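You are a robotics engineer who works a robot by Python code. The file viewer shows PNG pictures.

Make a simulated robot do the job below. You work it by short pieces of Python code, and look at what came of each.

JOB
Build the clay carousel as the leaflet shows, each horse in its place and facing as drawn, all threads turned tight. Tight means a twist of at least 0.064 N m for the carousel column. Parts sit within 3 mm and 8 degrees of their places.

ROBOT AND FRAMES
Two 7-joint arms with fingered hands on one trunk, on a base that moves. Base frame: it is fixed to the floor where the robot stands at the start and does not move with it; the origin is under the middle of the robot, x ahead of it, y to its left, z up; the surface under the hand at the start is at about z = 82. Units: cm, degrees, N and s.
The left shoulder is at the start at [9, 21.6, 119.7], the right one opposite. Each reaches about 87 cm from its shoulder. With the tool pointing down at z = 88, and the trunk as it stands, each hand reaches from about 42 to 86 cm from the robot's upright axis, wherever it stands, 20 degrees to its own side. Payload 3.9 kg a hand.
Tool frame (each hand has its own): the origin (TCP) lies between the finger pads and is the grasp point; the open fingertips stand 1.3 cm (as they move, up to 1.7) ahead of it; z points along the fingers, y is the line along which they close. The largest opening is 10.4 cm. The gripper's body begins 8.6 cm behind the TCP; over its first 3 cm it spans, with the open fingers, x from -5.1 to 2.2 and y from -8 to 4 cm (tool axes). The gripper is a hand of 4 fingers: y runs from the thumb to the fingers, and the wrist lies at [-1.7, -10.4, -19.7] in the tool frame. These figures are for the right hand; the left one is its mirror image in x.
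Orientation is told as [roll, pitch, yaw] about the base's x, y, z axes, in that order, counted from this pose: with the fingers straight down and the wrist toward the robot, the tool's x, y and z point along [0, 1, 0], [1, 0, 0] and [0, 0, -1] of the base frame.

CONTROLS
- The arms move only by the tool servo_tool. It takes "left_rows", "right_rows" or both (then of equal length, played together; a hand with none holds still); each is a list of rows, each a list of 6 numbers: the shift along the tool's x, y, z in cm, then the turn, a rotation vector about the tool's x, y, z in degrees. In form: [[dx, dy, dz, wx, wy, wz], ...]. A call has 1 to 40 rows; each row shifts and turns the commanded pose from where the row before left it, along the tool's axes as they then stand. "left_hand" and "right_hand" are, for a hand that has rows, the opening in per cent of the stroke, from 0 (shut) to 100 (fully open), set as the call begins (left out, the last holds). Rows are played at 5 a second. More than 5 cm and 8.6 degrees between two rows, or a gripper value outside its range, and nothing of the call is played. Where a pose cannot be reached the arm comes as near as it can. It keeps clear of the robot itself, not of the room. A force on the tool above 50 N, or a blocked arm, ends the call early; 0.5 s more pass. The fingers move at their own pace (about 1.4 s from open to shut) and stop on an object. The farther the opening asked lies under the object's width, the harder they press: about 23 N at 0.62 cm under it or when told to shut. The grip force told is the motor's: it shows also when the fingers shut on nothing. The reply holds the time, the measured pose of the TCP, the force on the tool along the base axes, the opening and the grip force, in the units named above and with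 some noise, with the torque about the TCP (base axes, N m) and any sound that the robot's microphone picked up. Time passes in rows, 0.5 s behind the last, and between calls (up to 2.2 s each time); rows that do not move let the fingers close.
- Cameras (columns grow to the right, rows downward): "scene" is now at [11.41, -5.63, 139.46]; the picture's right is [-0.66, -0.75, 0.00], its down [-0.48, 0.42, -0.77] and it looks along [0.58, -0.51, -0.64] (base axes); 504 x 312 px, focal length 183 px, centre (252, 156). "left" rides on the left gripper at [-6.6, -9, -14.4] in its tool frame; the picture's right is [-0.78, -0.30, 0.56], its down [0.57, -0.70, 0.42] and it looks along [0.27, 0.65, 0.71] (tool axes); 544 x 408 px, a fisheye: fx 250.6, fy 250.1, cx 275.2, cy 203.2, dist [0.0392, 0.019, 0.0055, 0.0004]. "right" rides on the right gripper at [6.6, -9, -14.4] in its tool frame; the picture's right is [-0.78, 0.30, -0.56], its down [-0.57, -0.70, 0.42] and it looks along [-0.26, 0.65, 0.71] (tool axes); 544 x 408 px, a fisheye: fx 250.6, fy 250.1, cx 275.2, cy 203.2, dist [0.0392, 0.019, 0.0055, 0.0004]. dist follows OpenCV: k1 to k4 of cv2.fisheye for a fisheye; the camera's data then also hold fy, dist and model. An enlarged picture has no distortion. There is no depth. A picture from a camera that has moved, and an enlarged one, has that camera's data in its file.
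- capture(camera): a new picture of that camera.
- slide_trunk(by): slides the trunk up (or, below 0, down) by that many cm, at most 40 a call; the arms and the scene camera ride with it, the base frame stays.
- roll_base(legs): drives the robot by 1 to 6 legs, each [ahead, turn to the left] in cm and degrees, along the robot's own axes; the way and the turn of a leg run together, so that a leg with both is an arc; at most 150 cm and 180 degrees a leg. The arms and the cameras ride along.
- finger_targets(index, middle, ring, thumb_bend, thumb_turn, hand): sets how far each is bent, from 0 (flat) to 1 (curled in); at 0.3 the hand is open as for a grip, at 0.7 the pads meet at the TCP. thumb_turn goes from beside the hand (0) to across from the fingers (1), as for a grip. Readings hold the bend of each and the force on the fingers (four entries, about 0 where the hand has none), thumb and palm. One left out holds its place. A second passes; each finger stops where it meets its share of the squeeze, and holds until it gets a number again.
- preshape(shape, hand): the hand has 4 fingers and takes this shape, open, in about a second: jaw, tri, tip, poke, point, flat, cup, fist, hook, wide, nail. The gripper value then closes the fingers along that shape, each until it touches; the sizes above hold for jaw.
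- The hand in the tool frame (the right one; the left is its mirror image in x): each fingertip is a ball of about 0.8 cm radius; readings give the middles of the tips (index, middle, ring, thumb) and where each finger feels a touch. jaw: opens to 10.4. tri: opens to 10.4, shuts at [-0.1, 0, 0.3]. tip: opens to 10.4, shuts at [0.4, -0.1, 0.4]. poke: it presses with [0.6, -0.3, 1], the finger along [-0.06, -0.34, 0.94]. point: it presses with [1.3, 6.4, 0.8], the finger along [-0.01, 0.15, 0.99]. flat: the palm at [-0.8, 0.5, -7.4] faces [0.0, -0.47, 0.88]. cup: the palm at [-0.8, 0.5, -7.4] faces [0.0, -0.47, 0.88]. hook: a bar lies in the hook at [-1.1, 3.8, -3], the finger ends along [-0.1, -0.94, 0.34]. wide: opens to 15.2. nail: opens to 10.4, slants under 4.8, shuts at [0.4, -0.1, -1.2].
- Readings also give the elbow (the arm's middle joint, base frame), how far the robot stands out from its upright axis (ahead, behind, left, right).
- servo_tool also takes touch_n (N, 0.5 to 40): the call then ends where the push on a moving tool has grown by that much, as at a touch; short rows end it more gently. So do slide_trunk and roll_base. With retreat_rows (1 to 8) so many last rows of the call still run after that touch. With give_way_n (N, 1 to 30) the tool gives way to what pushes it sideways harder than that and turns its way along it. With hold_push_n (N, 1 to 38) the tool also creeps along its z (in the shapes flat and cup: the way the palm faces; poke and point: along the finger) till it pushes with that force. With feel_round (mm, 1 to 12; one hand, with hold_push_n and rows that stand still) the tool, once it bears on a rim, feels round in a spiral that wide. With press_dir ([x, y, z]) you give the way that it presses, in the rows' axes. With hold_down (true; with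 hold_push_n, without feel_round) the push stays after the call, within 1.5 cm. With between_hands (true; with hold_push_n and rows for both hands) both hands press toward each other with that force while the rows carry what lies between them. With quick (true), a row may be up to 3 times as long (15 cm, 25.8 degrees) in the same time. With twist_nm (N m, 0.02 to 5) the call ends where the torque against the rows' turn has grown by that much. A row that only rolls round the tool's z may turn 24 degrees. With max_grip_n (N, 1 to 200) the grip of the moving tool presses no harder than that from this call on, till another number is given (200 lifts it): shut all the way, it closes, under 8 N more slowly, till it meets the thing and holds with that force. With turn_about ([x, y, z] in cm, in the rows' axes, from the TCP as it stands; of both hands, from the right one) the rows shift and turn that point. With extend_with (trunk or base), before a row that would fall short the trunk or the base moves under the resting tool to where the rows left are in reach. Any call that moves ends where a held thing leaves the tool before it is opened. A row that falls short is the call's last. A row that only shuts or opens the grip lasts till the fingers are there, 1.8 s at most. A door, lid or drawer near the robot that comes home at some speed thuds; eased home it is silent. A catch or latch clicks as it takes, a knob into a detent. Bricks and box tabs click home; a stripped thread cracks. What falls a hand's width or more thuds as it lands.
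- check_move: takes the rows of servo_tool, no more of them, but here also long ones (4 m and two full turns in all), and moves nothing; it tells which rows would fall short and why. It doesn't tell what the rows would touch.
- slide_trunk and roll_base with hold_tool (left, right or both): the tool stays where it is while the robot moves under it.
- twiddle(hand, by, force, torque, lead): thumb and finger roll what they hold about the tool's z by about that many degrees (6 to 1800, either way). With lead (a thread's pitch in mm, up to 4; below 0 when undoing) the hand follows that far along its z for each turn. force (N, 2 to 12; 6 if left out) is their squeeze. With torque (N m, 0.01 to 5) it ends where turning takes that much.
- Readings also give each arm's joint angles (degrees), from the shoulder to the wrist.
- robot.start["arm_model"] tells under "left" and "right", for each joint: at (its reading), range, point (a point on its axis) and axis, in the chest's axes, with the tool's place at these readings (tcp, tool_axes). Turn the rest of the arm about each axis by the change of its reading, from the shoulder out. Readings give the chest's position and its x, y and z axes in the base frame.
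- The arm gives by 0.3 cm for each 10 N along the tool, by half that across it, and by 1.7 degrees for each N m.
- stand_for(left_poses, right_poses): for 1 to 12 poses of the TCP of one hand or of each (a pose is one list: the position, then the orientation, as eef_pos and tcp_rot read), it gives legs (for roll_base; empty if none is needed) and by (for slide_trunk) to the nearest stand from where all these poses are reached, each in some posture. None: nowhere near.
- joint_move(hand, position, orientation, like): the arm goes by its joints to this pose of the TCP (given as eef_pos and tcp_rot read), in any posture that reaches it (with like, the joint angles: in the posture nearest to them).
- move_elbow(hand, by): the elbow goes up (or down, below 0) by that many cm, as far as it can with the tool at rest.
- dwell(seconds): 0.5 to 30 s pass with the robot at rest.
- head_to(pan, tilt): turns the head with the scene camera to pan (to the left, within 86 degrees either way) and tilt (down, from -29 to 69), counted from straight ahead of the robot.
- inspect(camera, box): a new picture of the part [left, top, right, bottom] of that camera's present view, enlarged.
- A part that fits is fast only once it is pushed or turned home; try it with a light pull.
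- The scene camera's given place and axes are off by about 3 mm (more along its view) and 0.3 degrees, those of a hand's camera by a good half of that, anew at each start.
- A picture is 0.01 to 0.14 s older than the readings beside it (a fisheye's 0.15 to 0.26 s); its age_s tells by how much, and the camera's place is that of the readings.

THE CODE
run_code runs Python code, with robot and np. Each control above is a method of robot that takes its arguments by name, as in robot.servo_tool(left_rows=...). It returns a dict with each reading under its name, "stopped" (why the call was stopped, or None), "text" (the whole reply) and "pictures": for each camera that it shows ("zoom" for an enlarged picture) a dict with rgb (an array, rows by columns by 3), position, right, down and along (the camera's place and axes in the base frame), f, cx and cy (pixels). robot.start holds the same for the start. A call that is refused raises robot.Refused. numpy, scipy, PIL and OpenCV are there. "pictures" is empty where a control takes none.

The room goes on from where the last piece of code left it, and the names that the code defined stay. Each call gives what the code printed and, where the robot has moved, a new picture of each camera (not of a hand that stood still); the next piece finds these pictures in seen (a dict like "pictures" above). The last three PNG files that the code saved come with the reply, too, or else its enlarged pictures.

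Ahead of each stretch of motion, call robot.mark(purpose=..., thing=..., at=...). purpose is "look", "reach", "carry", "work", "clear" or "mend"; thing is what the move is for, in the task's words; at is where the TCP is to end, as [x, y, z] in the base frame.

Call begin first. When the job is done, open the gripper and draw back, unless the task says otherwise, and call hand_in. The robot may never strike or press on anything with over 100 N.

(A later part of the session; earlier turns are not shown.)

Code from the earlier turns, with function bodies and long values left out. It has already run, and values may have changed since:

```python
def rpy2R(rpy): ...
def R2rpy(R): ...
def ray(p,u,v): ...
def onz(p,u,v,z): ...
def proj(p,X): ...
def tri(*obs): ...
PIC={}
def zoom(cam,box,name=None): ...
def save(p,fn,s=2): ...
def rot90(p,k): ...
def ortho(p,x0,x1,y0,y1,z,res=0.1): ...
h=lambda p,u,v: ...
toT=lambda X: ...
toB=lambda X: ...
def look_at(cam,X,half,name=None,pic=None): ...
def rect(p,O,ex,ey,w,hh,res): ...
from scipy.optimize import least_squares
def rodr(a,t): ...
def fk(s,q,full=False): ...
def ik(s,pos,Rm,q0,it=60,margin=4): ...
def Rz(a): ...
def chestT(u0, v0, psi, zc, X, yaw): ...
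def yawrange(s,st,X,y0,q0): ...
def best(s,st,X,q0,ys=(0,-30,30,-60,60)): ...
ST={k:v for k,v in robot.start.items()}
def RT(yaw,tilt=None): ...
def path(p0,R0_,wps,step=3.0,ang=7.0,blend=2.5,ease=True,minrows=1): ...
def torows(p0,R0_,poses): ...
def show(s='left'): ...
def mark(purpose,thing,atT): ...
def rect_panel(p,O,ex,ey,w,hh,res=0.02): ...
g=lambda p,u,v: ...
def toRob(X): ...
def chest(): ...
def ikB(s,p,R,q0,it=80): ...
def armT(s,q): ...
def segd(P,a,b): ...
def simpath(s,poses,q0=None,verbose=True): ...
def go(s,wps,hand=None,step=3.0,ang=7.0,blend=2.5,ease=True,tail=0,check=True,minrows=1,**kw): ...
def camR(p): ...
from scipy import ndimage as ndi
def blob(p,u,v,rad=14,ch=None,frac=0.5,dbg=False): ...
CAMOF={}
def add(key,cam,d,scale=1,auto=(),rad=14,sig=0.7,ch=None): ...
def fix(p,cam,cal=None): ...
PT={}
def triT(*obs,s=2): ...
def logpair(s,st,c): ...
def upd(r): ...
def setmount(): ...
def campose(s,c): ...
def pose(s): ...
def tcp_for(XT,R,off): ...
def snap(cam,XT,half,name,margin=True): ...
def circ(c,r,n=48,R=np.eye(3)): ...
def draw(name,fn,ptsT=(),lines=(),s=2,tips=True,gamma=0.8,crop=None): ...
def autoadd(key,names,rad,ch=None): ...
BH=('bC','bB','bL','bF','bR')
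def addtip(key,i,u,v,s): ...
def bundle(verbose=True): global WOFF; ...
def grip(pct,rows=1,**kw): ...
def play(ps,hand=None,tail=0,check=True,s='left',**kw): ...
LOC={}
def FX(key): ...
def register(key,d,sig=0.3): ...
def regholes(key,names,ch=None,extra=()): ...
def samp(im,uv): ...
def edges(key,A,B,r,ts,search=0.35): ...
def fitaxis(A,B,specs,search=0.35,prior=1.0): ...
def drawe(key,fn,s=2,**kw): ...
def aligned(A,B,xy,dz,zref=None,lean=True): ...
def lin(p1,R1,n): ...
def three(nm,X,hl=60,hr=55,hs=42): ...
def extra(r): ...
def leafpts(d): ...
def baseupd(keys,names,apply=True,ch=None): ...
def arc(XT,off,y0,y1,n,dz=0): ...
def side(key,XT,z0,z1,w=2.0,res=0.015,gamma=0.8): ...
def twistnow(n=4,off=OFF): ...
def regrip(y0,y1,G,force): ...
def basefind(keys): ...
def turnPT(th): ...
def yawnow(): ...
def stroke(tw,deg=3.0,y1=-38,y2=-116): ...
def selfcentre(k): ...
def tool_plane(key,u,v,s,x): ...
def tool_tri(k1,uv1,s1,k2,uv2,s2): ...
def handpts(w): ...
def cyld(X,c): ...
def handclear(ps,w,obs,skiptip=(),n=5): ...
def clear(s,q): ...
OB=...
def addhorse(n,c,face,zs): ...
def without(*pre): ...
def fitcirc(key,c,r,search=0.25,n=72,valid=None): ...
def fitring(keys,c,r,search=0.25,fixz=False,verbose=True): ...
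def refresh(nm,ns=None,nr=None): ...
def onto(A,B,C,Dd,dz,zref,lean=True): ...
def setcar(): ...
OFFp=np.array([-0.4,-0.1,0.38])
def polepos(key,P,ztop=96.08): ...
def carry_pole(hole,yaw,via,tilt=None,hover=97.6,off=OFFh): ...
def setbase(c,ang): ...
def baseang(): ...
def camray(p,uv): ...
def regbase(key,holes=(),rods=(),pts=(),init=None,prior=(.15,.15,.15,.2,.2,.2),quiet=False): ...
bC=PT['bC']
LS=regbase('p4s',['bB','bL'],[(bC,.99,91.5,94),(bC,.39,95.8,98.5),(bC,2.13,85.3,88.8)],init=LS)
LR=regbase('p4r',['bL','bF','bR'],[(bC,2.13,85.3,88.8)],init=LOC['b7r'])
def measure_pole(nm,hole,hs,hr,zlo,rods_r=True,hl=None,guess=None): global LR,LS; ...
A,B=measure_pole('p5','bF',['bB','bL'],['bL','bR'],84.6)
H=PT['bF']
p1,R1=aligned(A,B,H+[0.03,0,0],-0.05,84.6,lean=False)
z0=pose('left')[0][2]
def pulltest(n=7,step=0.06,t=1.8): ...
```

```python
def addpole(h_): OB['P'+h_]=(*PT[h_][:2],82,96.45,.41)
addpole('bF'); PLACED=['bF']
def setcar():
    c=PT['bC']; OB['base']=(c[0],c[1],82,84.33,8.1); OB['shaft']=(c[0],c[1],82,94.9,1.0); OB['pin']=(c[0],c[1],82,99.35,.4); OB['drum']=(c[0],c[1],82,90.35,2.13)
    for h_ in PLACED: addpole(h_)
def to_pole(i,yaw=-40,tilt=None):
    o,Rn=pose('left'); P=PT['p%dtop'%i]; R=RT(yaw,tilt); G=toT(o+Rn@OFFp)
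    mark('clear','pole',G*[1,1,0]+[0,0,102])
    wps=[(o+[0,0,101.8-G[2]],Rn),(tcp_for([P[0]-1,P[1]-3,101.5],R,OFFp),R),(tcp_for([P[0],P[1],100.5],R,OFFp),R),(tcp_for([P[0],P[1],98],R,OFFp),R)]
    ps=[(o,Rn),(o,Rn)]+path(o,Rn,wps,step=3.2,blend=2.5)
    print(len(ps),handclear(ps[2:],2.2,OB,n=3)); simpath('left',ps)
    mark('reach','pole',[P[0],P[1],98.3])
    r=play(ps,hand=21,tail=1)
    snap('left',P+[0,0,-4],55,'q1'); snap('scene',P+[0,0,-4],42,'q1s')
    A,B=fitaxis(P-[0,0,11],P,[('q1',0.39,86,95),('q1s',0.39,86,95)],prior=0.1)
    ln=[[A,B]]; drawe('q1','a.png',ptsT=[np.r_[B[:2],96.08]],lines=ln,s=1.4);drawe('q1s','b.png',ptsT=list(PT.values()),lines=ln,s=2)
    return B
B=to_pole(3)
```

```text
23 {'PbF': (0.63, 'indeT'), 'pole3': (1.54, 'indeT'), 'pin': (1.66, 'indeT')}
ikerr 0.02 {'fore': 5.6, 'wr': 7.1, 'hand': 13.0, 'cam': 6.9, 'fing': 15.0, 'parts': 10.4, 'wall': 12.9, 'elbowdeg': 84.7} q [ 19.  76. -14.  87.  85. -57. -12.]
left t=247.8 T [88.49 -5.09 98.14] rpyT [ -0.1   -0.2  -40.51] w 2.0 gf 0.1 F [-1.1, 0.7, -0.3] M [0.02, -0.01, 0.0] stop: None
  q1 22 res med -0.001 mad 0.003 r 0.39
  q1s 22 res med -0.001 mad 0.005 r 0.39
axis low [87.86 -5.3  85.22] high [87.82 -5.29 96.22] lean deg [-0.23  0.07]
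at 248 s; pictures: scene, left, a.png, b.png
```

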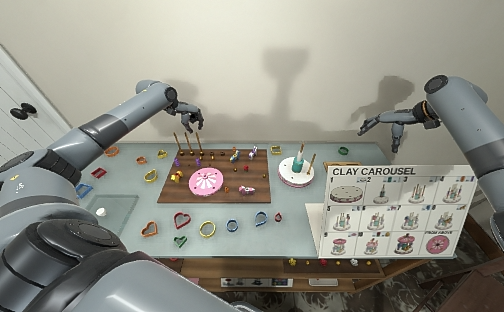

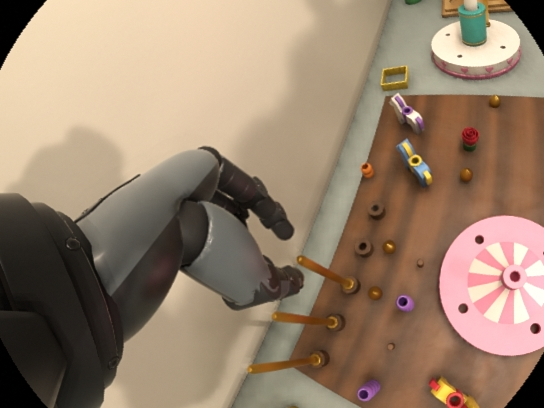

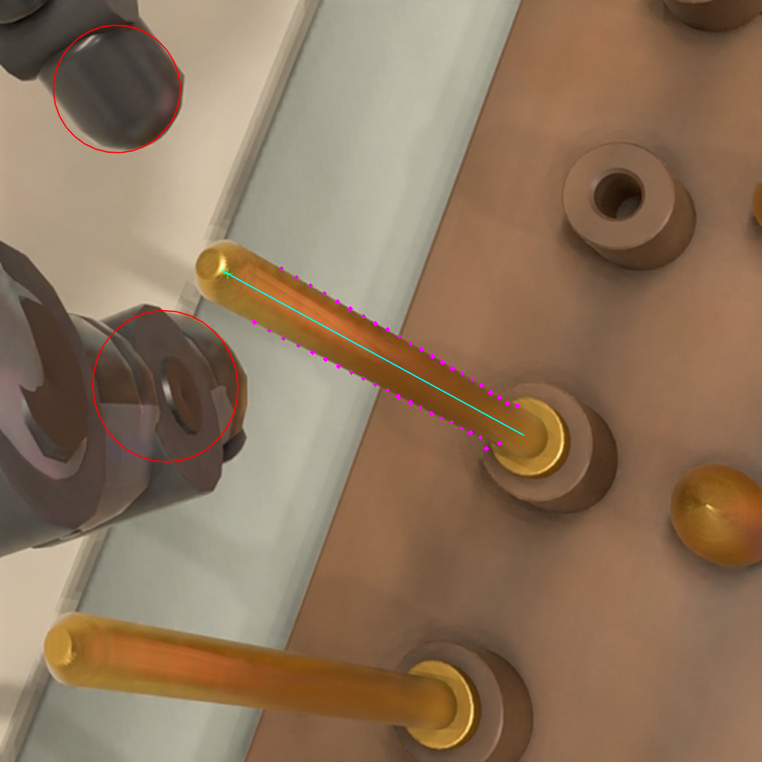

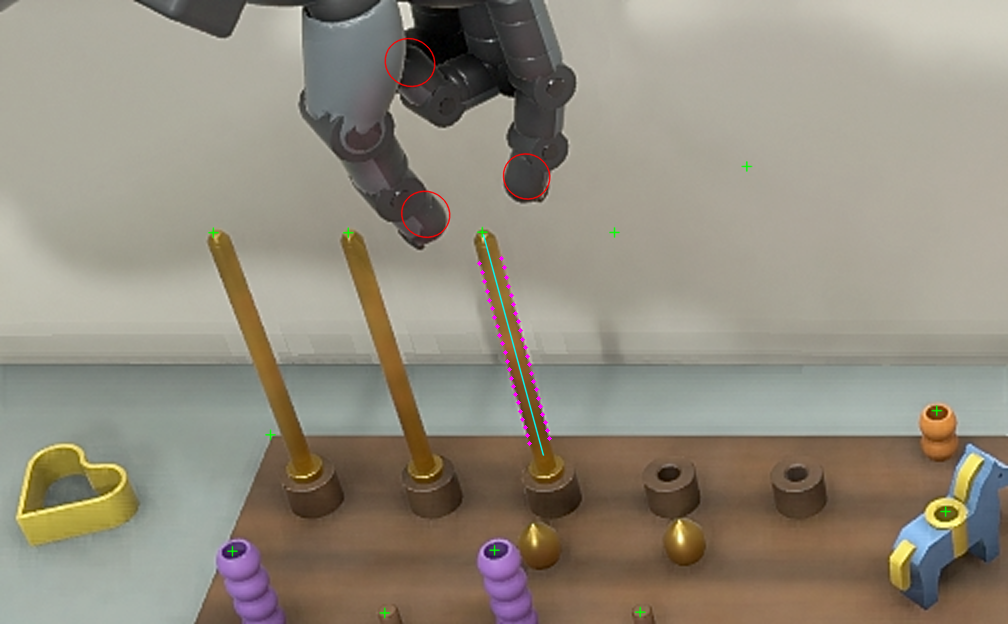

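```python
def poletop(key,B,ztop=96.08):
    p=FX(key); im=ndi.gaussian_filter(np.array(p['rgb'],float),(0.8,0.8,0))
    d=toB(np.r_[B[:2],ztop])-p['position']; d[2]=0; d/=np.linalg.norm(d); ss=np.arange(-0.5,1.0,0.01)
    c=samp(im,proj(p,toB(np.r_[B[:2],ztop])+ss[:,None]*d)); sat=(c[:,0]-c[:,2])/(c[:,0]+1)
    th=(np.median(sat[-20:])+np.median(sat[:25]))/2; i=np.nonzero(sat>th)[0].max()
    X=toT(toB(np.r_[B[:2],ztop])+(ss[i]-0.18)*d); print('top',X); return X
def pick_pole(B,yaw=-40,tilt=None,force=11):
    X=poletop('q1',B); assert np.linalg.norm(X[:2]-B[:2])<0.5
    o,Rn=pose('left'); R=RT(yaw,tilt); G=np.r_[X[:2],94.8]
    mark('reach','pole',G+[0,0,0.4])
    play(path(o,Rn,[(tcp_for(G,R,OFFp),R)],step=1.2))
    o,Rn=pose('left'); print('pinch err',toT(o+Rn@OFFp)-G)
    play(lin(tcp_for(G,R,OFFp),R,1),hand=0,tail=4,max_grip_n=force); print(ST['left_fingertips'],ST['left_finger forces'],ST['left_touch'])
    t=ST['left_touch']; assert t[0] and t[3]
OFFp=np.array([-0.42,-0.1,0.38]); OFFh=np.array([-0.42,-0.12,0.36])
pick_pole(B); OB.pop('pole3')
r=carry_pole('bR',-75,[(86,-30),(84,-45)],off=OFFh)
A,B=measure_pole('q2','bR',['bB','bL'],['bL'],85.4,guess=PT['bR'][:2]); print(ST['left_touch'])
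```

```text
top [88.12 -5.32 96.08]
left t=249.3 T [88.2  -4.96 95.47] rpyT [  0.26   0.22 -39.47] w 2.0 gf 0.1 F [-0.6, 0.5, 0.1] M [0.01, -0.03, 0.0] stop: None
pinch err [-0.26  0.1   0.28]
left t=250.7 T [88.6  -5.14 95.16] rpyT [ -0.15  -0.18 -39.99] w 0.0 gf 10.8 F [-0.3, -0.1, 0.5] M [-0.09, -0.01, 0.0] stop: None
[[-0.65, 0.63, 0.49], [1.08, -0.29, -5.11], [2.97, -0.75, -5.9], [0.31, -1.01, 0.29]] [10.6, 0.0, 0.0, 0.1, 10.4, 0.0] [[-0.48, 0.17, 0.37], None, None, [-0.1, -0.49, 0.36]]
26 rod [(np.float64(0.5), 'base'), (np.float64(1.8), 'bh4'), (np.float64(2.2), 'bh3'), (np.float64(2.4), 'drum')] hand {'pin': (2.9, 'thum'), 'pole2': (3.25, 'thumT'), 'shaft': (4.0, 'thumT')}
ikerr 0.01 {'fore': 13.6, 'wr': 16.2, 'hand': 21.1, 'cam': 15.0, 'fing': 22.3, 'parts': 13.4, 'wall': 11.9, 'elbowdeg': 64.0} q [ 63.  29. -45.  64.  71. -63. -16.]
left t=256.7 T [ 82.18 -51.06  97.98] rpyT [  0.06  -0.12 -75.06] w 0.0 gf 11.3 F [-0.3, 0.0, -0.2] M [-0.03, 0.03, -0.02] stop: None
q2s reg [-0.03 -0.01  0.01  0.04  0.02  0.1 ] px [ 0.1 -0.  -0.2 -0. ] rods n=10 mad 0.025
q2r reg [ 0.12  0.07 -0.02 -0.06  0.15 -0.03] px [-0.1 -0. ] rods n=7 mad 0.010
  q2r 16 res med -0.003 mad 0.022 r 0.38
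  q2s 18 res med 0.005 mad 0.082 r 0.36
axis low [ 81.03 -50.99  85.4 ] high [ 82.04 -50.73  97.9 ] lean deg [4.61 1.22]
tip off [-0.82  0.16  1.07]
[[-0.56, 0.08, 0.41], None, None, [-0.27, -0.6, 0.2]]
at 257 s; pictures: scene, left, a.png, b.png
```

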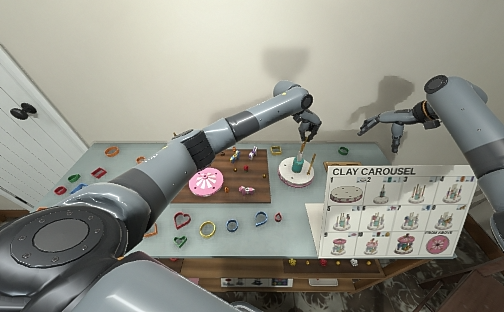

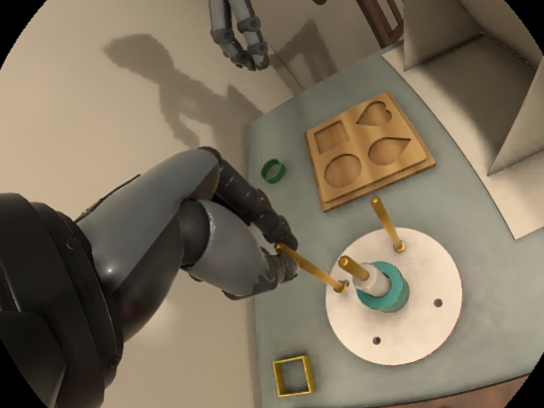

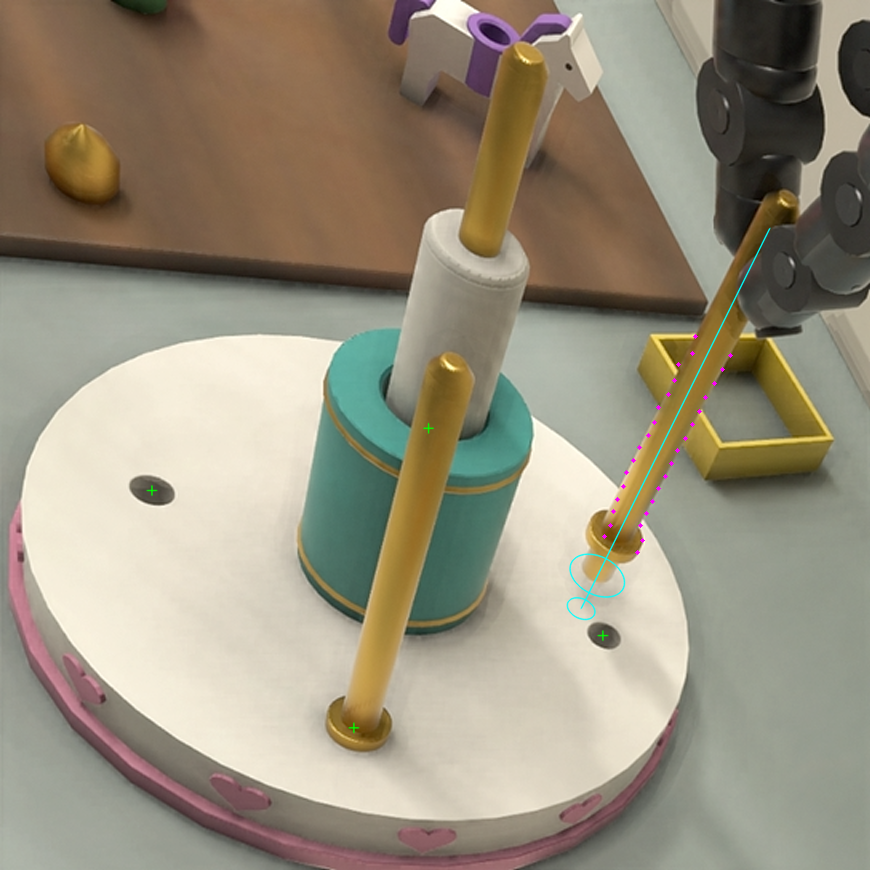

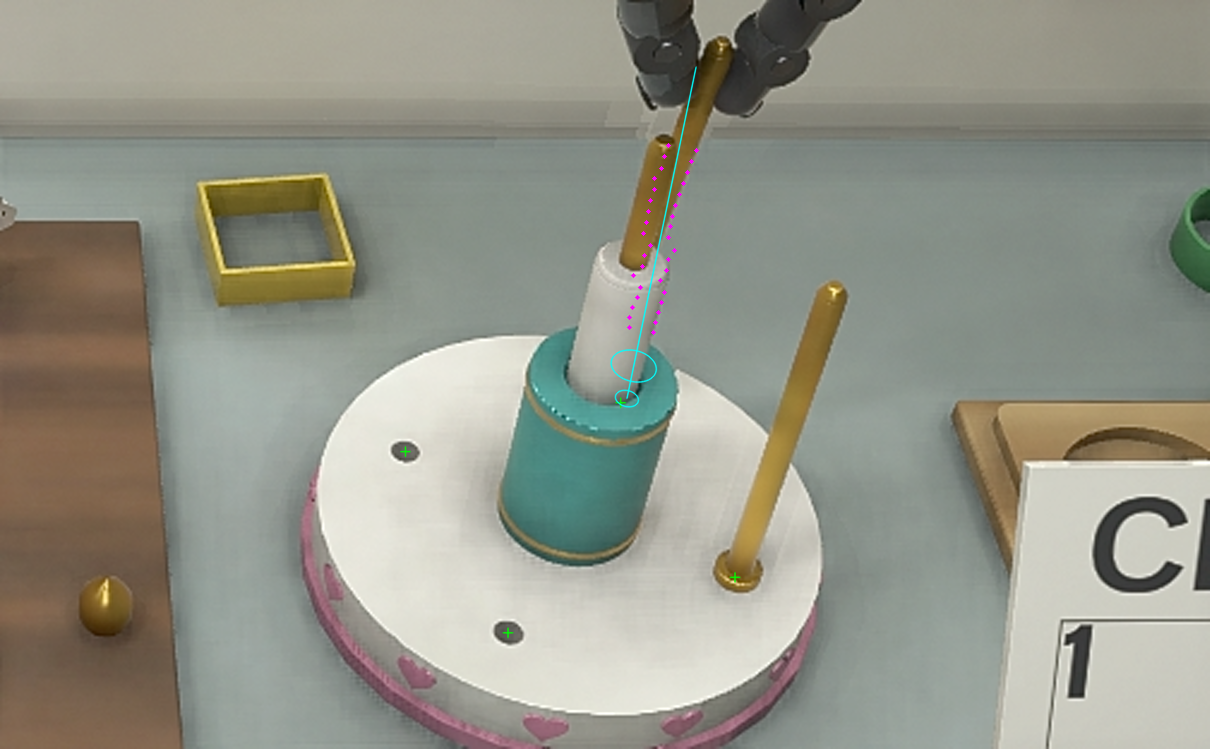

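```python
LL=np.zeros(6)
def rodspec(n):
    c=PT['bC']
    if n=='shaft': return (c,.99,91.5,94)
    if n=='pin': return (c,.39,95.8,98.5)
    if n=='drum': return (c,2.13,85.3,88.8)
    if isinstance(n,tuple): return (PT[n[0]],.39,n[1],n[2])
    return (PT[n],.39,86,95.3)
def joint(specs,verbose=True):
    """specs: key -> (holes, rods). Fits the base's pose and small corrections of each picture."""
    global LS,LR
    keys=list(specs); ref={k:{'scene':LS0,'right':LR,'left':LL}[CAMOF[k]] for k in keys}
    sg={'scene':np.array([.04,.04,.04,.03,.03,.05]),'right':np.array([.12]*3+[.15]*3),'left':np.array([.15]*3+[.2]*3)}
    for k in keys: LOC[k]=ref[k].copy()
    for it in range(2):
        c0=PT['bC'].copy(); data={}
        for k in keys:
            p=FX(k); H,W=p['rgb'].shape[:2]; d=[];M=[]
            for n in specs[k][0]:
                X=toB(PT[n]); uv=proj(p,X); rad=0.42*p['f']/((X-p['position'])@p['along'])*1.5+5
                if rad<uv[0]<W-rad and rad<uv[1]<H-rad:
                    b=blob(PIC[k],*uv,rad); d.append((PT[n]-c0,b[0],b[1]))
            for n in specs[k][1]:
                xy,r_,z0,z1=rodspec(n); a=np.array([xy[0],xy[1],z0]);b=np.array([xy[0],xy[1],z1])
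                for e in edges(k,a,b,r_,np.linspace(0,1,max(3,int((z1-z0)/0.7))),0.3 if it==0 else 0.12):
                    r1,r2=camray(p,e[3]),camray(p,e[4]); M.append((a-c0,r1/np.linalg.norm(r1)+r2/np.linalg.norm(r2)))
            data[k]=(d,M,fix(PIC[k],CAMOF[k]))
        def f(x,parts=False):
            r=[];out={}; mv=lambda X:toB(c0+[x[0],x[1],0]+np.array(X)@Rz(x[2]).T)
            for i,k in enumerate(keys):
                d,M,p0=data[k]; xx=x[3+6*i:9+6*i]; q=fix(p0,'x',{'x':xx}); Rc=np.c_[q['right'],q['down'],q['along']]; r1=r2=np.zeros(0)
                if d: r1=(np.atleast_2d(proj(q,mv([a for a,_,_ in d])))-[[u,v] for _,u,v in d]).ravel()
                if M:
                    n=np.cross(np.array([m for _,m in M])@Rc.T,[0,0,1.]); r2=((mv([a for a,_ in M])-q['position'])*n).sum(1)/np.linalg.norm(n,axis=1)
                r+=[r1/0.3,r2/0.025,(xx-ref[k])/sg[CAMOF[k]]]; out[k]=(r1,r2)
            return out if parts else np.concatenate(r+[x[:3]/[1,1,3]])
        s=least_squares(f,np.r_[0,0,0,np.concatenate([LOC[k] for k in keys])],loss='soft_l1',f_scale=1.5)
        out=f(s.x,True)
        for i,k in enumerate(keys): LOC[k]=s.x[3+6*i:9+6*i]
        setbase(c0+[s.x[0],s.x[1],0],baseang()+s.x[2])
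    for k in keys:
        if CAMOF[k]=='right': LR=LOC[k]
        if CAMOF[k]=='scene': LS=LOC[k]
        if verbose: print(' ',k,LOC[k].round(2),'px',out[k][0].round(1),'rods %d mad %.3f'%(len(out[k][1]),np.median(np.abs(out[k][1])) if len(out[k][1]) else 0))
    print('base',PT['bC'][:2],'angle %.2f'%baseang())
LS0=LOC['c5s'].copy()
snap('left',bC*0.5+PT['bR']*0.5+[0,0,4],100,'q2')
joint({'q2s':(['bB','bL'],['bF','drum']),'q2r':(['bL','bR'],['bF','pin']),'q2':(['bL','bB'],['bF'])}); bC=PT['bC']
H_=[PT[n] for n in BH[1:]]
draw('q2','a.png',H_,tips=False);
```

```text
q2s [ 0.01 -0.03  0.02  0.02 -0.01 -0.01] px [ 0.1  0.   0.4 -0.1] rods 18 mad 0.010
  q2r [-0.19  0.01 -0.05 -0.02  0.62 -0.19] px [ 0.2  0.1  0.1 -0. ] rods 16 mad 0.005
  q2 [-0.01 -0.06  0.02  0.03 -0.07  0.01] px [-0.1 -0.   0.   0.1] rods 13 mad 0.007
base [ 77.34 -48.69] angle 61.87
at 257 s; pictures: a.png
```

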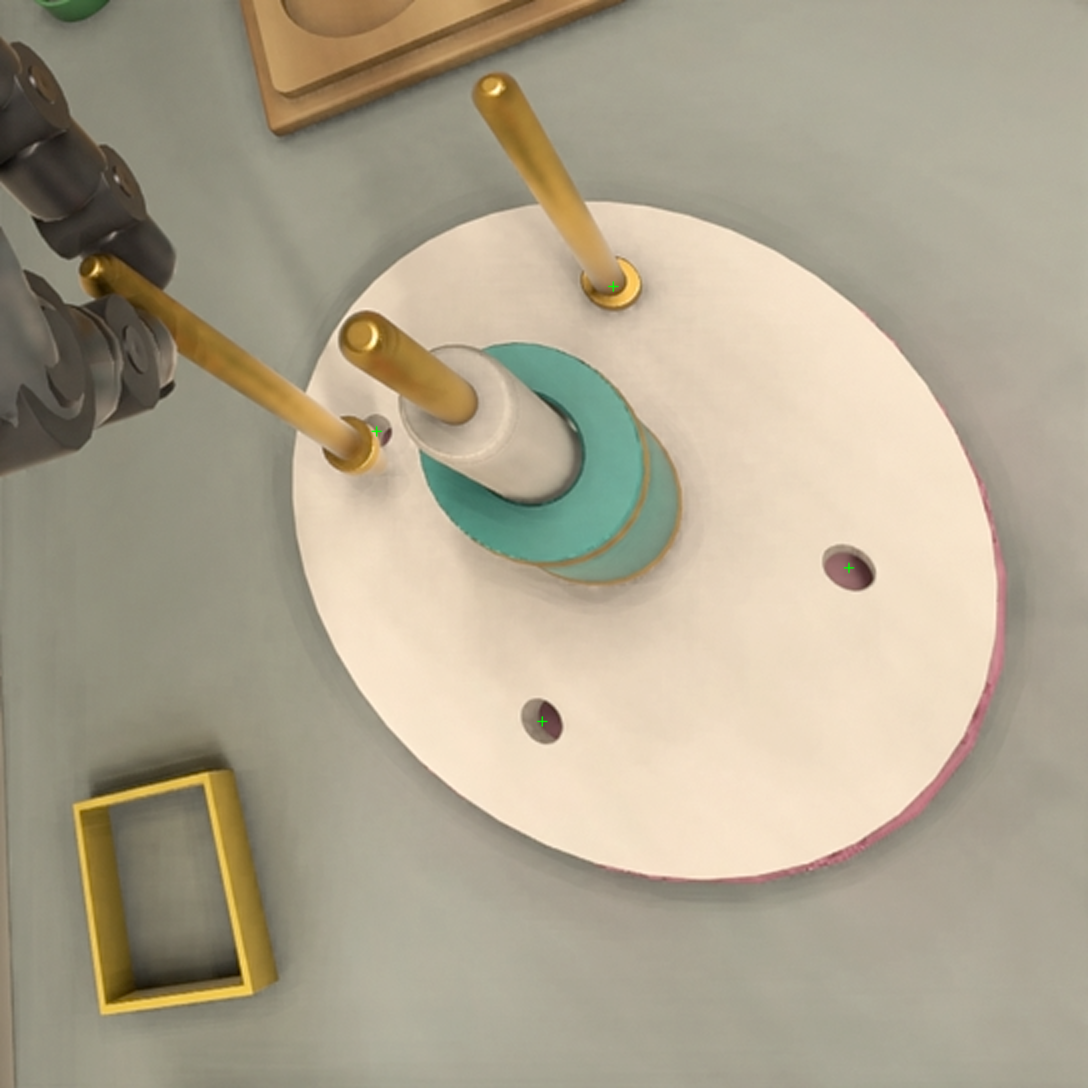

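```python
def gold(key):
    im=np.array(PIC[key]['rgb'],float); g=(im[...,0]-im[...,2])/(im[...,0]+8); return ndi.gaussian_filter(np.clip(g,0.15,0.55),3)
def coarse(keys,G,zlo,rad=1.6):
    best=None; gs={k:gold(k) for k in keys}; P={k:FX(k) for k in keys}; ts=np.linspace(0.15,0.75,12)[:,None]
    for du in np.arange(-rad,rad,0.1):
        for dv in np.arange(-rad,rad,0.1):
            a=np.array([G[0]+du,G[1]+dv,zlo]); X=toB(a+(G-a)*ts); s=0
            for k in keys:
                uv=proj(P[k],X); s+=ndi.map_coordinates(gs[k],[uv[:,1]-.5,uv[:,0]-.5],order=1,mode='nearest').mean()
            if best is None or s>best[0]: best=(s,a)
    return best[1]
def heldpole(keys,hole,zlo,first=True):
    o,Rn=pose('left'); G=toT(o+Rn@OFFh); H=PT[hole]
    a=coarse(keys,G,zlo) if first else np.r_[H[:2],zlo]; b=a+(G-a)*12.5/(G[2]-zlo)
    A,B=fitaxis(a,b,[(k,.39,zlo+3.0,zlo+9.2) for k in keys],search=0.25)
    print('tip off',(A-H).round(2))
    ln=[[A,B]]+[circ(A+(B-A)*dz/12.5,r_) for dz,r_ in ((0,.35),(1.35,.68))]; H_=[PT[n] for n in BH[1:]]
    for k,fn in zip(keys,'abc'): drawe(k,fn+'.png',ptsT=H_,lines=ln,tips=False,s=2.4 if CAMOF[k]=='scene' else 1.6)
    return A,B
A,B=heldpole(['q2','q2r'],'bR',85.4)
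```

```text
q2 15 res med -0.004 mad 0.010 r 0.38
  q2r 15 res med 0.002 mad 0.012 r 0.40
axis low [ 81.77 -50.01  85.4 ] high [ 81.7  -51.06  97.9 ] lean deg [-0.31 -4.84]
tip off [-0.16  1.14  1.07]
at 257 s; pictures: a.png, b.png
```

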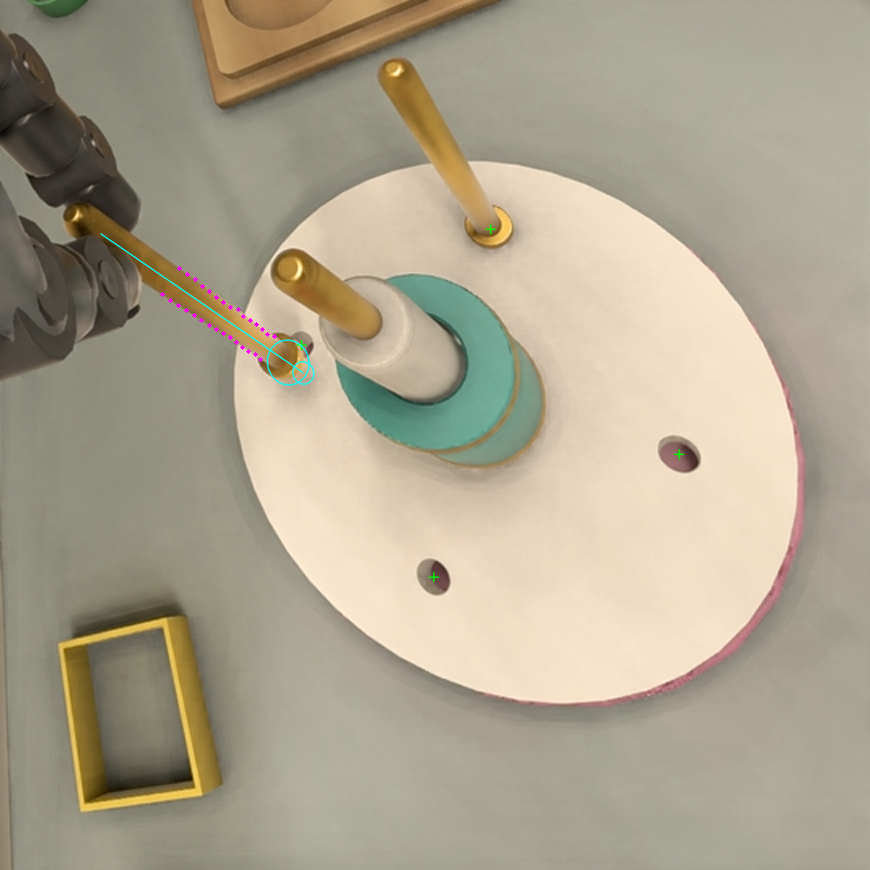

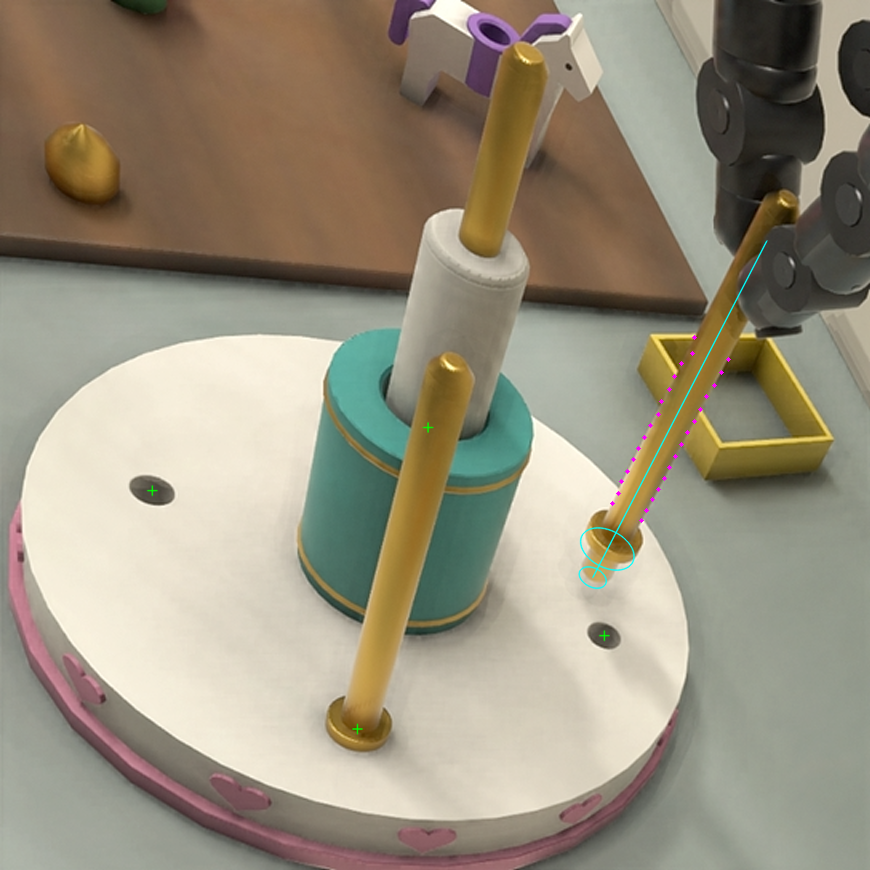

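```python
H=PT['bR']; r=play(lin(*aligned(A,B,H,-1.0,85.65),3),tail=2)
def look3(nm,H,hl=95):
    bC=PT['bC']; snap('scene',bC+[0,0,6],42,nm+'s'); snap('right',bC*0.7+H*0.3+[0,0,4],55,nm+'r'); snap('left',bC*0.5+H*0.5+[0,0,4],hl,nm)
look3('q3',H)
joint({'q3s':(['bB','bL'],['bF','drum']),'q3r':(['bL'],['bF','pin']),'q3':(['bL','bB'],['bF'])}); bC=PT['bC']
A,B=heldpole(['q3','q3r'],'bR',84.65,False)
```

```text
left t=257.8 T [ 82.42 -51.33  97.05] rpyT [ -1.7   -4.66 -75.08] w 0.0 gf 11.2 F [0.2, 0.4, 0.5] M [-0.04, 0.0, 0.0] stop: None
  q3s [ 0.01 -0.02  0.01  0.01 -0.   -0.  ] px [ 0.1  0.   0.2 -0. ] rods 18 mad 0.012
  q3r [-0.28 -0.03 -0.03 -0.03  0.66 -0.19] px [0.1 0. ] rods 16 mad 0.003
  q3 [ 0.09  0.09 -0.01 -0.1  -0.12  0.1 ] px [ 0.  0.  0. -0.] rods 13 mad 0.004
base [ 77.32 -48.7 ] angle 61.75
  q3 15 res med 0.001 mad 0.007 r 0.39
  q3r 15 res med 0.001 mad 0.004 r 0.39
axis low [ 81.92 -51.13  84.65] high [ 81.88 -51.14  97.15] lean deg [-0.18 -0.05]
tip off [0.02 0.04 0.32]
at 258 s; pictures: scene, left, a.png, b.png
```

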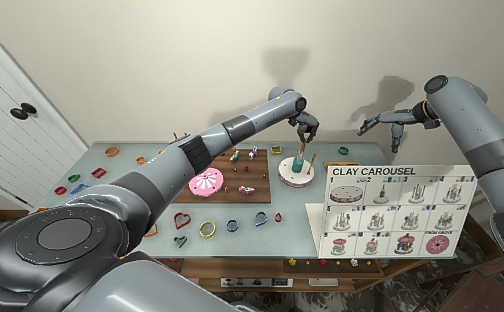

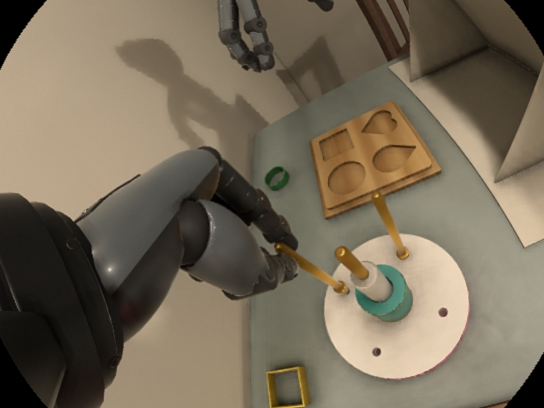

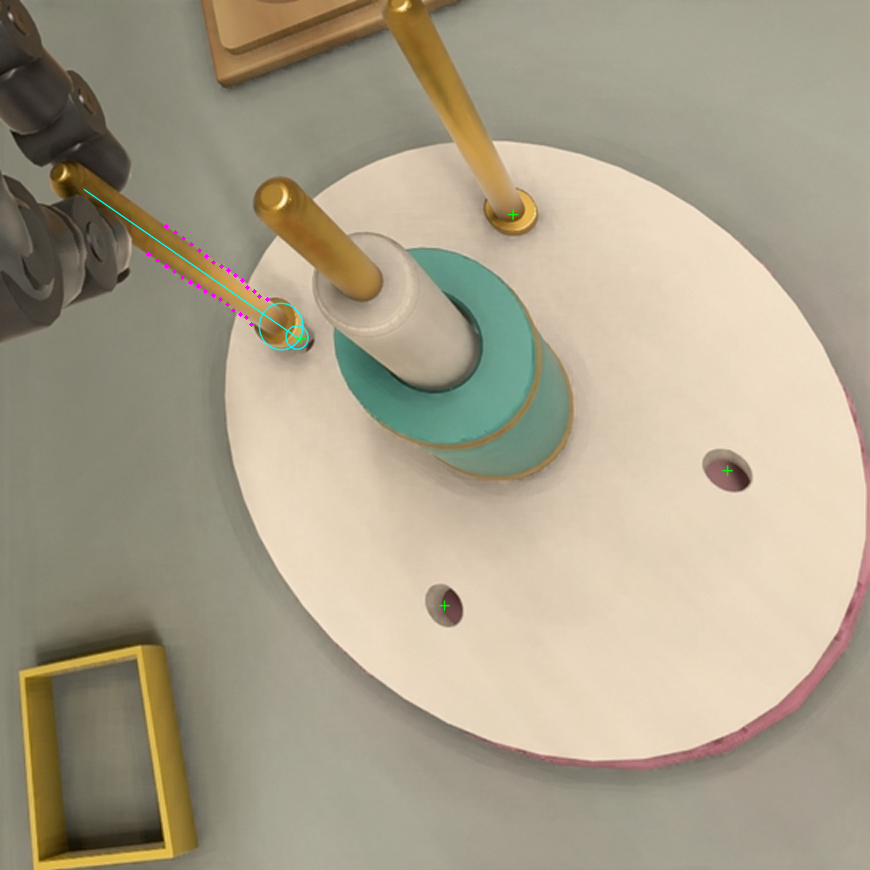

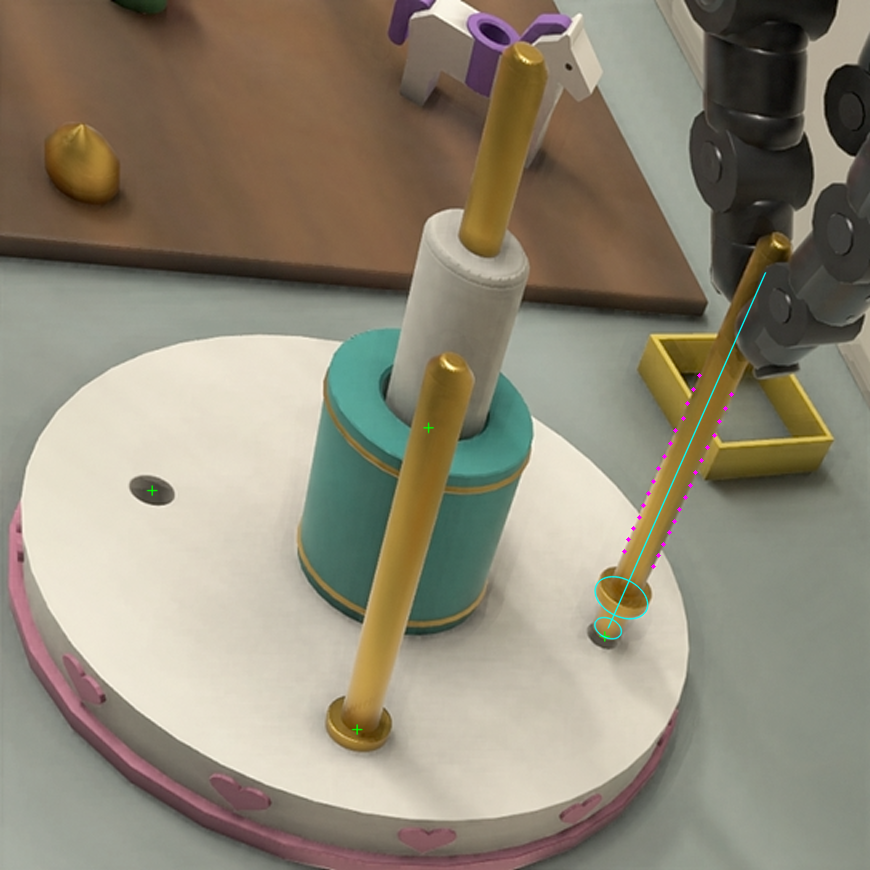

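```python
def seat(hole,A,B,zlo,t=5):
    H=PT[hole]; p1,R1=aligned(A,B,H,-0.05,zlo,lean=False); z0=pose('left')[0][2]
    mark('work','pole',toT(p1)-[0,0,1.7])
    r=play([(p1,R1)]+[(p1-[0,0,0.15*i],R1) for i in range(1,15)],touch_n=t); print('sank %.2f'%(z0-pose('left')[0][2]))
    ok='snap' in r['text']
    if ok: r=pulltest(); ok=bool(r['stopped'])
    snap('right',H+[0,0,2],45,'zr'); snap('scene',bC+[0,0,6],42,'zs'); snap('left',H+[0,0,2],45,'zl'); LOC['zr']=LR; LOC['zs']=LS
    save(np.hstack([side('zr',H,83,88),side('zs',H,83,88),side('zl',H,83,88)]),'c.png',1.4)
    return ok
ok=seat('bR',A,B,84.65); print(ok)
```

```text
left t=261.6 T [ 82.33 -51.27  95.2 ] rpyT [ -1.73  -4.55 -75.  ] w 0.0 gf 10.6 F [1.0, -0.9, 1.3] M [-0.01, -0.02, -0.02] stop: stopped in row 15 (left hand): the force on the tool changed by as much as was asked; the commanded pose now lies on the row's line, as far along as the tool got
['heard: snap', "stopped in row 15 (left hand): the force on the tool changed by as much as was asked; the commanded pose now lies on the row's line, as far along as the tool got"]
sank 1.85
left t=263.2 T [ 82.34 -51.27  95.23] rpyT [ -1.74  -4.57 -75.02] w 0.0 gf 11.0 F [2.0, -0.3, 0.7] M [-0.03, 0.0, 0.0] stop: stopped in row 5 (left hand): the force on the tool changed by as much as was asked; the commanded pose now lies on the row's line, as far along as the tool got
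["stopped in row 5 (left hand): the force on the tool changed by as much as was asked; the commanded pose now lies on the row's line, as far along as the tool got"]
rose 0.03 held
True
at 263 s; pictures: scene, left, c.png
```

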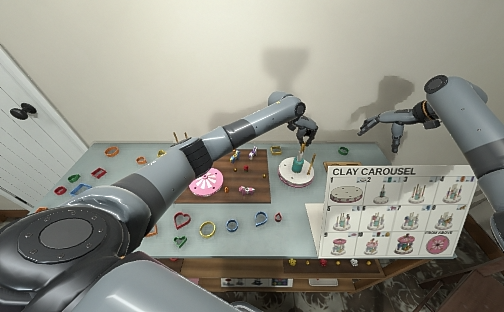

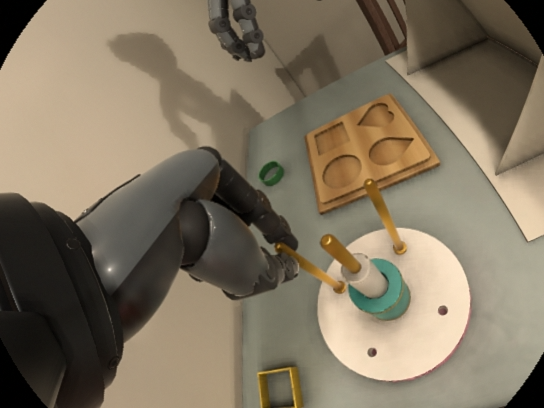

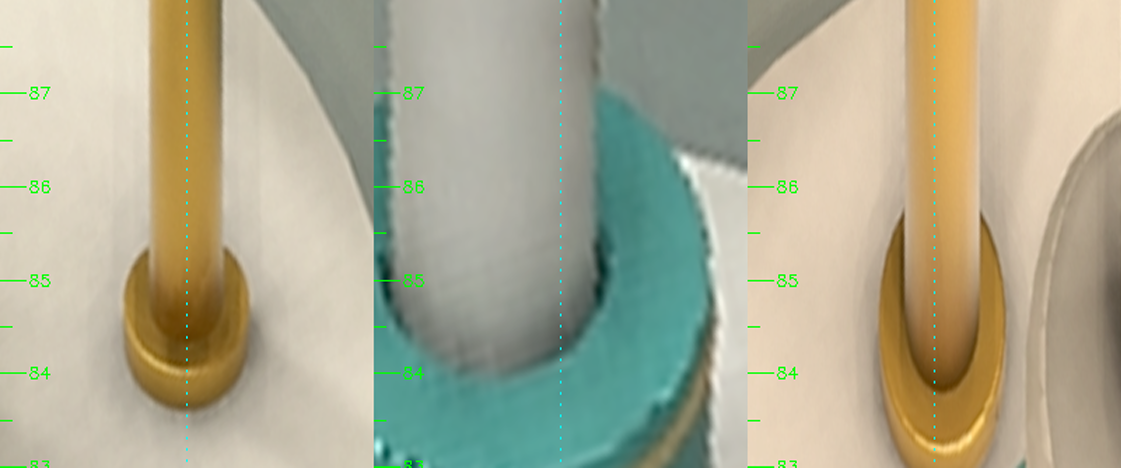

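```python
PLACED.append('bR'); setcar()
for tl in ([-4,0,0],[-12,0,0],[-4,14,0],[-12,10,0]):
    out=[]
    for y in (-45,-60,-90,-110):
        R=RT(y,tl); ps=[(tcp_for([*PT['bL'][:2],z],R,OFFp),R) for z in (100,98,96.5,95)]
        hc=handclear(ps,2.0,OB,n=1); q,w,e=simpath('left',ps,verbose=False)
        out.append((y,list(hc.items())[0],round(float(min(w['fore'],w['wr'],w['cam'])),1),round(w['elbowdeg'])))
    print(tl,out)
```

```text
[-4, 0, 0] [(-45, ('pin', (0.84, 'mid')), 4.4, 99), (-60, ('pin', (0.64, 'mid')), 7.1, 99), (-90, ('pin', (-0.44, 'ring')), 11.7, 93), (-110, ('pin', (0.29, 'ring')), 14.6, 80)]
[-12, 0, 0] [(-45, ('pin', (1.39, 'mid')), 4.7, 99), (-60, ('pin', (1.12, 'mid')), 8.2, 99), (-90, ('pin', (-0.25, 'ring')), 13.2, 95), (-110, ('pin', (0.22, 'ring')), 16.6, 80)]
[-4, 14, 0] [(-45, ('pin', (1.01, 'mid')), 1.1, 99), (-60, ('pin', (0.7, 'ring')), 3.9, 99), (-90, ('pin', (0.7, 'ring')), 8.4, 99), (-110, ('pin', (1.44, 'ring')), 11.6, 95)]
[-12, 10, 0] [(-45, ('pin', (1.48, 'mid')), 2.6, 99), (-60, ('pin', (1.32, 'ring')), 6.3, 99), (-90, ('pin', (0.57, 'ring')), 11.0, 99), (-110, ('pin', (1.06, 'ring')), 14.6, 90)]
at 263 s; pictures: none, as the robot has not moved
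```

```python
TB=[-8,0,0]
B=to_pole(2,-40,TB)
```

```text
24 {'PbR': (0.56, 'thumT'), 'pole2': (1.43, 'thumT'), 'pin': (2.64, 'thum')}
ikerr 0.02 {'fore': 13.5, 'wr': 16.0, 'hand': 21.4, 'cam': 15.4, 'fing': 22.4, 'parts': 10.8, 'wall': 12.8, 'elbowdeg': 64.0} q [  6.  73.   1.  85.  90. -53. -24.]
left t=269.5 T [88.46 -0.13 98.64] rpyT [  0.31  -8.26 -40.09] w 2.21 gf 0.1 F [0.5, 0.4, 0.2] M [0.01, 0.0, 0.02] stop: None
  q1 22 res med -0.001 mad 0.002 r 0.39
  q1s 22 res med 0.000 mad 0.004 r 0.39
axis low [87.98 -0.45 85.22] high [87.93 -0.45 96.22] lean deg [-0.27 -0.01]
at 269 s; pictures: scene, left, a.png, b.png
```

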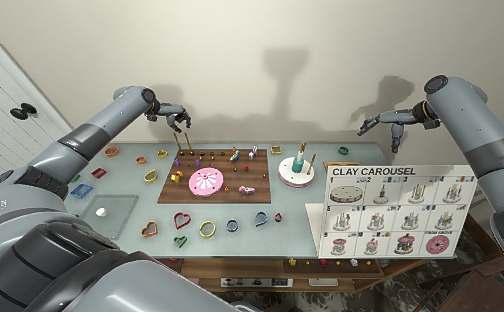

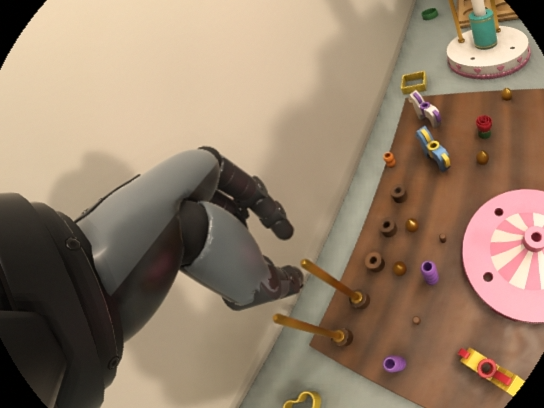

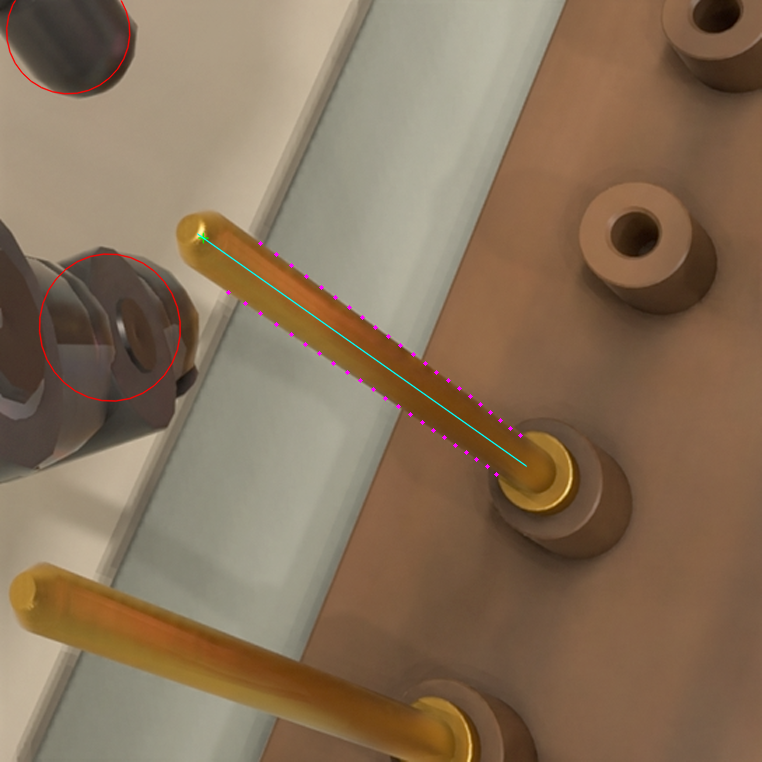

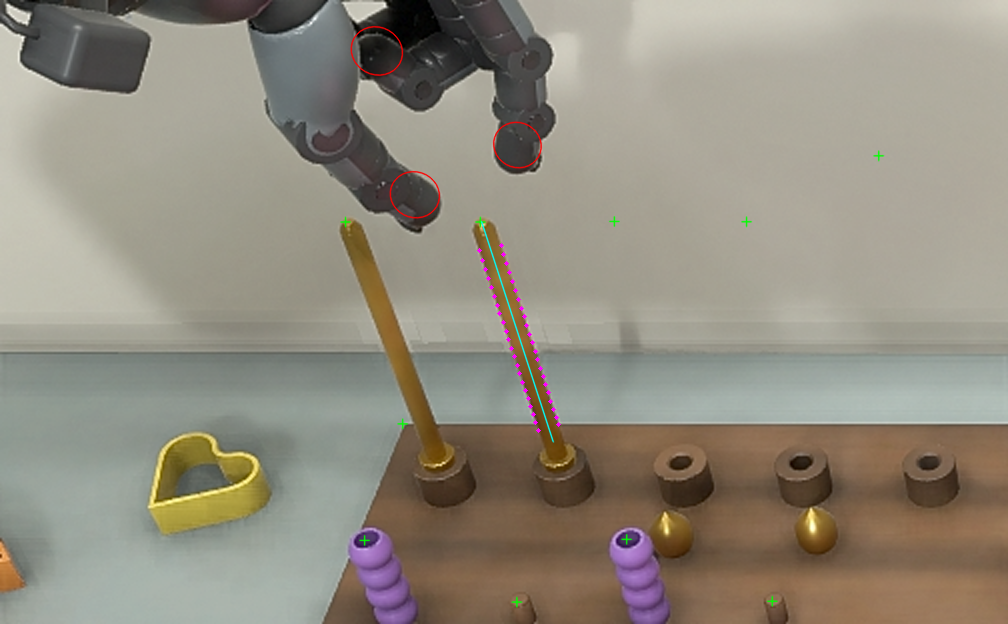

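```python
def pick_pole(B,yaw=-40,tilt=None,force=11):
    X=poletop('q1',B); assert np.linalg.norm(X[:2]-B[:2])<0.5
    o,Rn=pose('left'); R=RT(yaw,tilt); G=np.r_[X[:2],94.8]
    mark('reach','pole',G+[0,0,0.4])
    play(path(o,Rn,[(tcp_for(G,R,OFFp),R)],step=1.2),tail=2)
    o,Rn=pose('left'); e=toT(o+Rn@OFFp)-G; print('pinch err',e)
    play(lin(o-toB(e*[0.7,0.7,0]),Rn,1),hand=0,tail=4,max_grip_n=force); print(ST['left_fingertips'],ST['left_finger forces'],ST['left_touch'])
    t=ST['left_touch']; assert t[0] and t[3]
pick_pole(B,-40,TB); OB.pop('pole2')
r=carry_pole('bL',-52,[(77,-30)],tilt=TB,off=OFFh)
H=PT['bL']; look3('q4',H)
joint({'q4s':(['bB'],['bF','drum']),'q4r':([],['bF','bR']),'q4':(['bB'],['bF'])}); bC=PT['bC']
A,B=heldpole(['q4','q4r','q4s'],'bL',85.6)
```

```text
top [88.2  -0.51 96.08]
left t=270.9 T [88.11 -0.1  95.05] rpyT [ -0.19  -7.7  -40.06] w 2.21 gf 0.1 F [-0.3, -0.1, -0.6] M [-0.02, 0.02, 0.03] stop: None
pinch err [-0.4   0.12 -0.13]
left t=272.4 T [88.44 -0.24 95.05] rpyT [ -0.18  -7.87 -39.94] w 0.3 gf 11.4 F [0.4, -0.3, -0.9] M [0.0, -0.01, 0.0] stop: None
[[-0.63, 0.75, 0.46], [1.09, -0.39, -4.97], [2.98, -0.65, -5.77], [0.28, -0.82, 0.21]] [10.8, 0.0, 0.0, 0.0, 10.8, 0.0] [[-0.51, 0.28, 0.32], None, None, [-0.03, -0.45, 0.35]]
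26 rod [(np.float64(0.5), 'base'), (np.float64(2.5), 'drum'), (np.float64(3.6), 'shaft'), (np.float64(3.8), 'bh0')] hand {'pin': (1.92, 'mid'), 'pole1': (3.06, 'thumT'), 'shaft': (3.72, 'indeT')}
ikerr 0.02 {'fore': 7.0, 'wr': 8.5, 'hand': 11.4, 'cam': 6.0, 'fing': 13.1, 'parts': 13.1, 'wall': 14.7, 'elbowdeg': 82.8} q [ 39.  43. -44. 109.  36. -62.  33.]
left t=278.1 T [ 73.04 -45.86  97.92] rpyT [ -0.09  -7.9  -51.79] w 0.3 gf 11.0 F [-0.2, -0.3, -0.3] M [0.01, 0.01, 0.02] stop: None
  q4s [-0.   -0.01  0.01  0.   -0.01  0.02] px [ 0.1 -0. ] rods 18 mad 0.013
  q4r [-0.3  -0.04 -0.03 -0.01  0.65 -0.2 ] px [] rods 24 mad 0.003
  q4 [-0.02 -0.06  0.08  0.06 -0.06  0.04] px [ 0. -0.] rods 13 mad 0.005
base [ 77.27 -48.66] angle 61.72
  q4 15 res med -0.011 mad 0.011 r 0.41
  q4r 15 res med -0.000 mad 0.005 r 0.40
  q4s 15 res med 0.009 mad 0.009 r 0.41
axis low [ 72.79 -46.84  85.6 ] high [ 72.84 -46.1   98.1 ] lean deg [0.26 3.4 ]
tip off [ 0.1  -0.65  1.27]
at 278 s; pictures: scene, left, a.png, b.png, c.png
```

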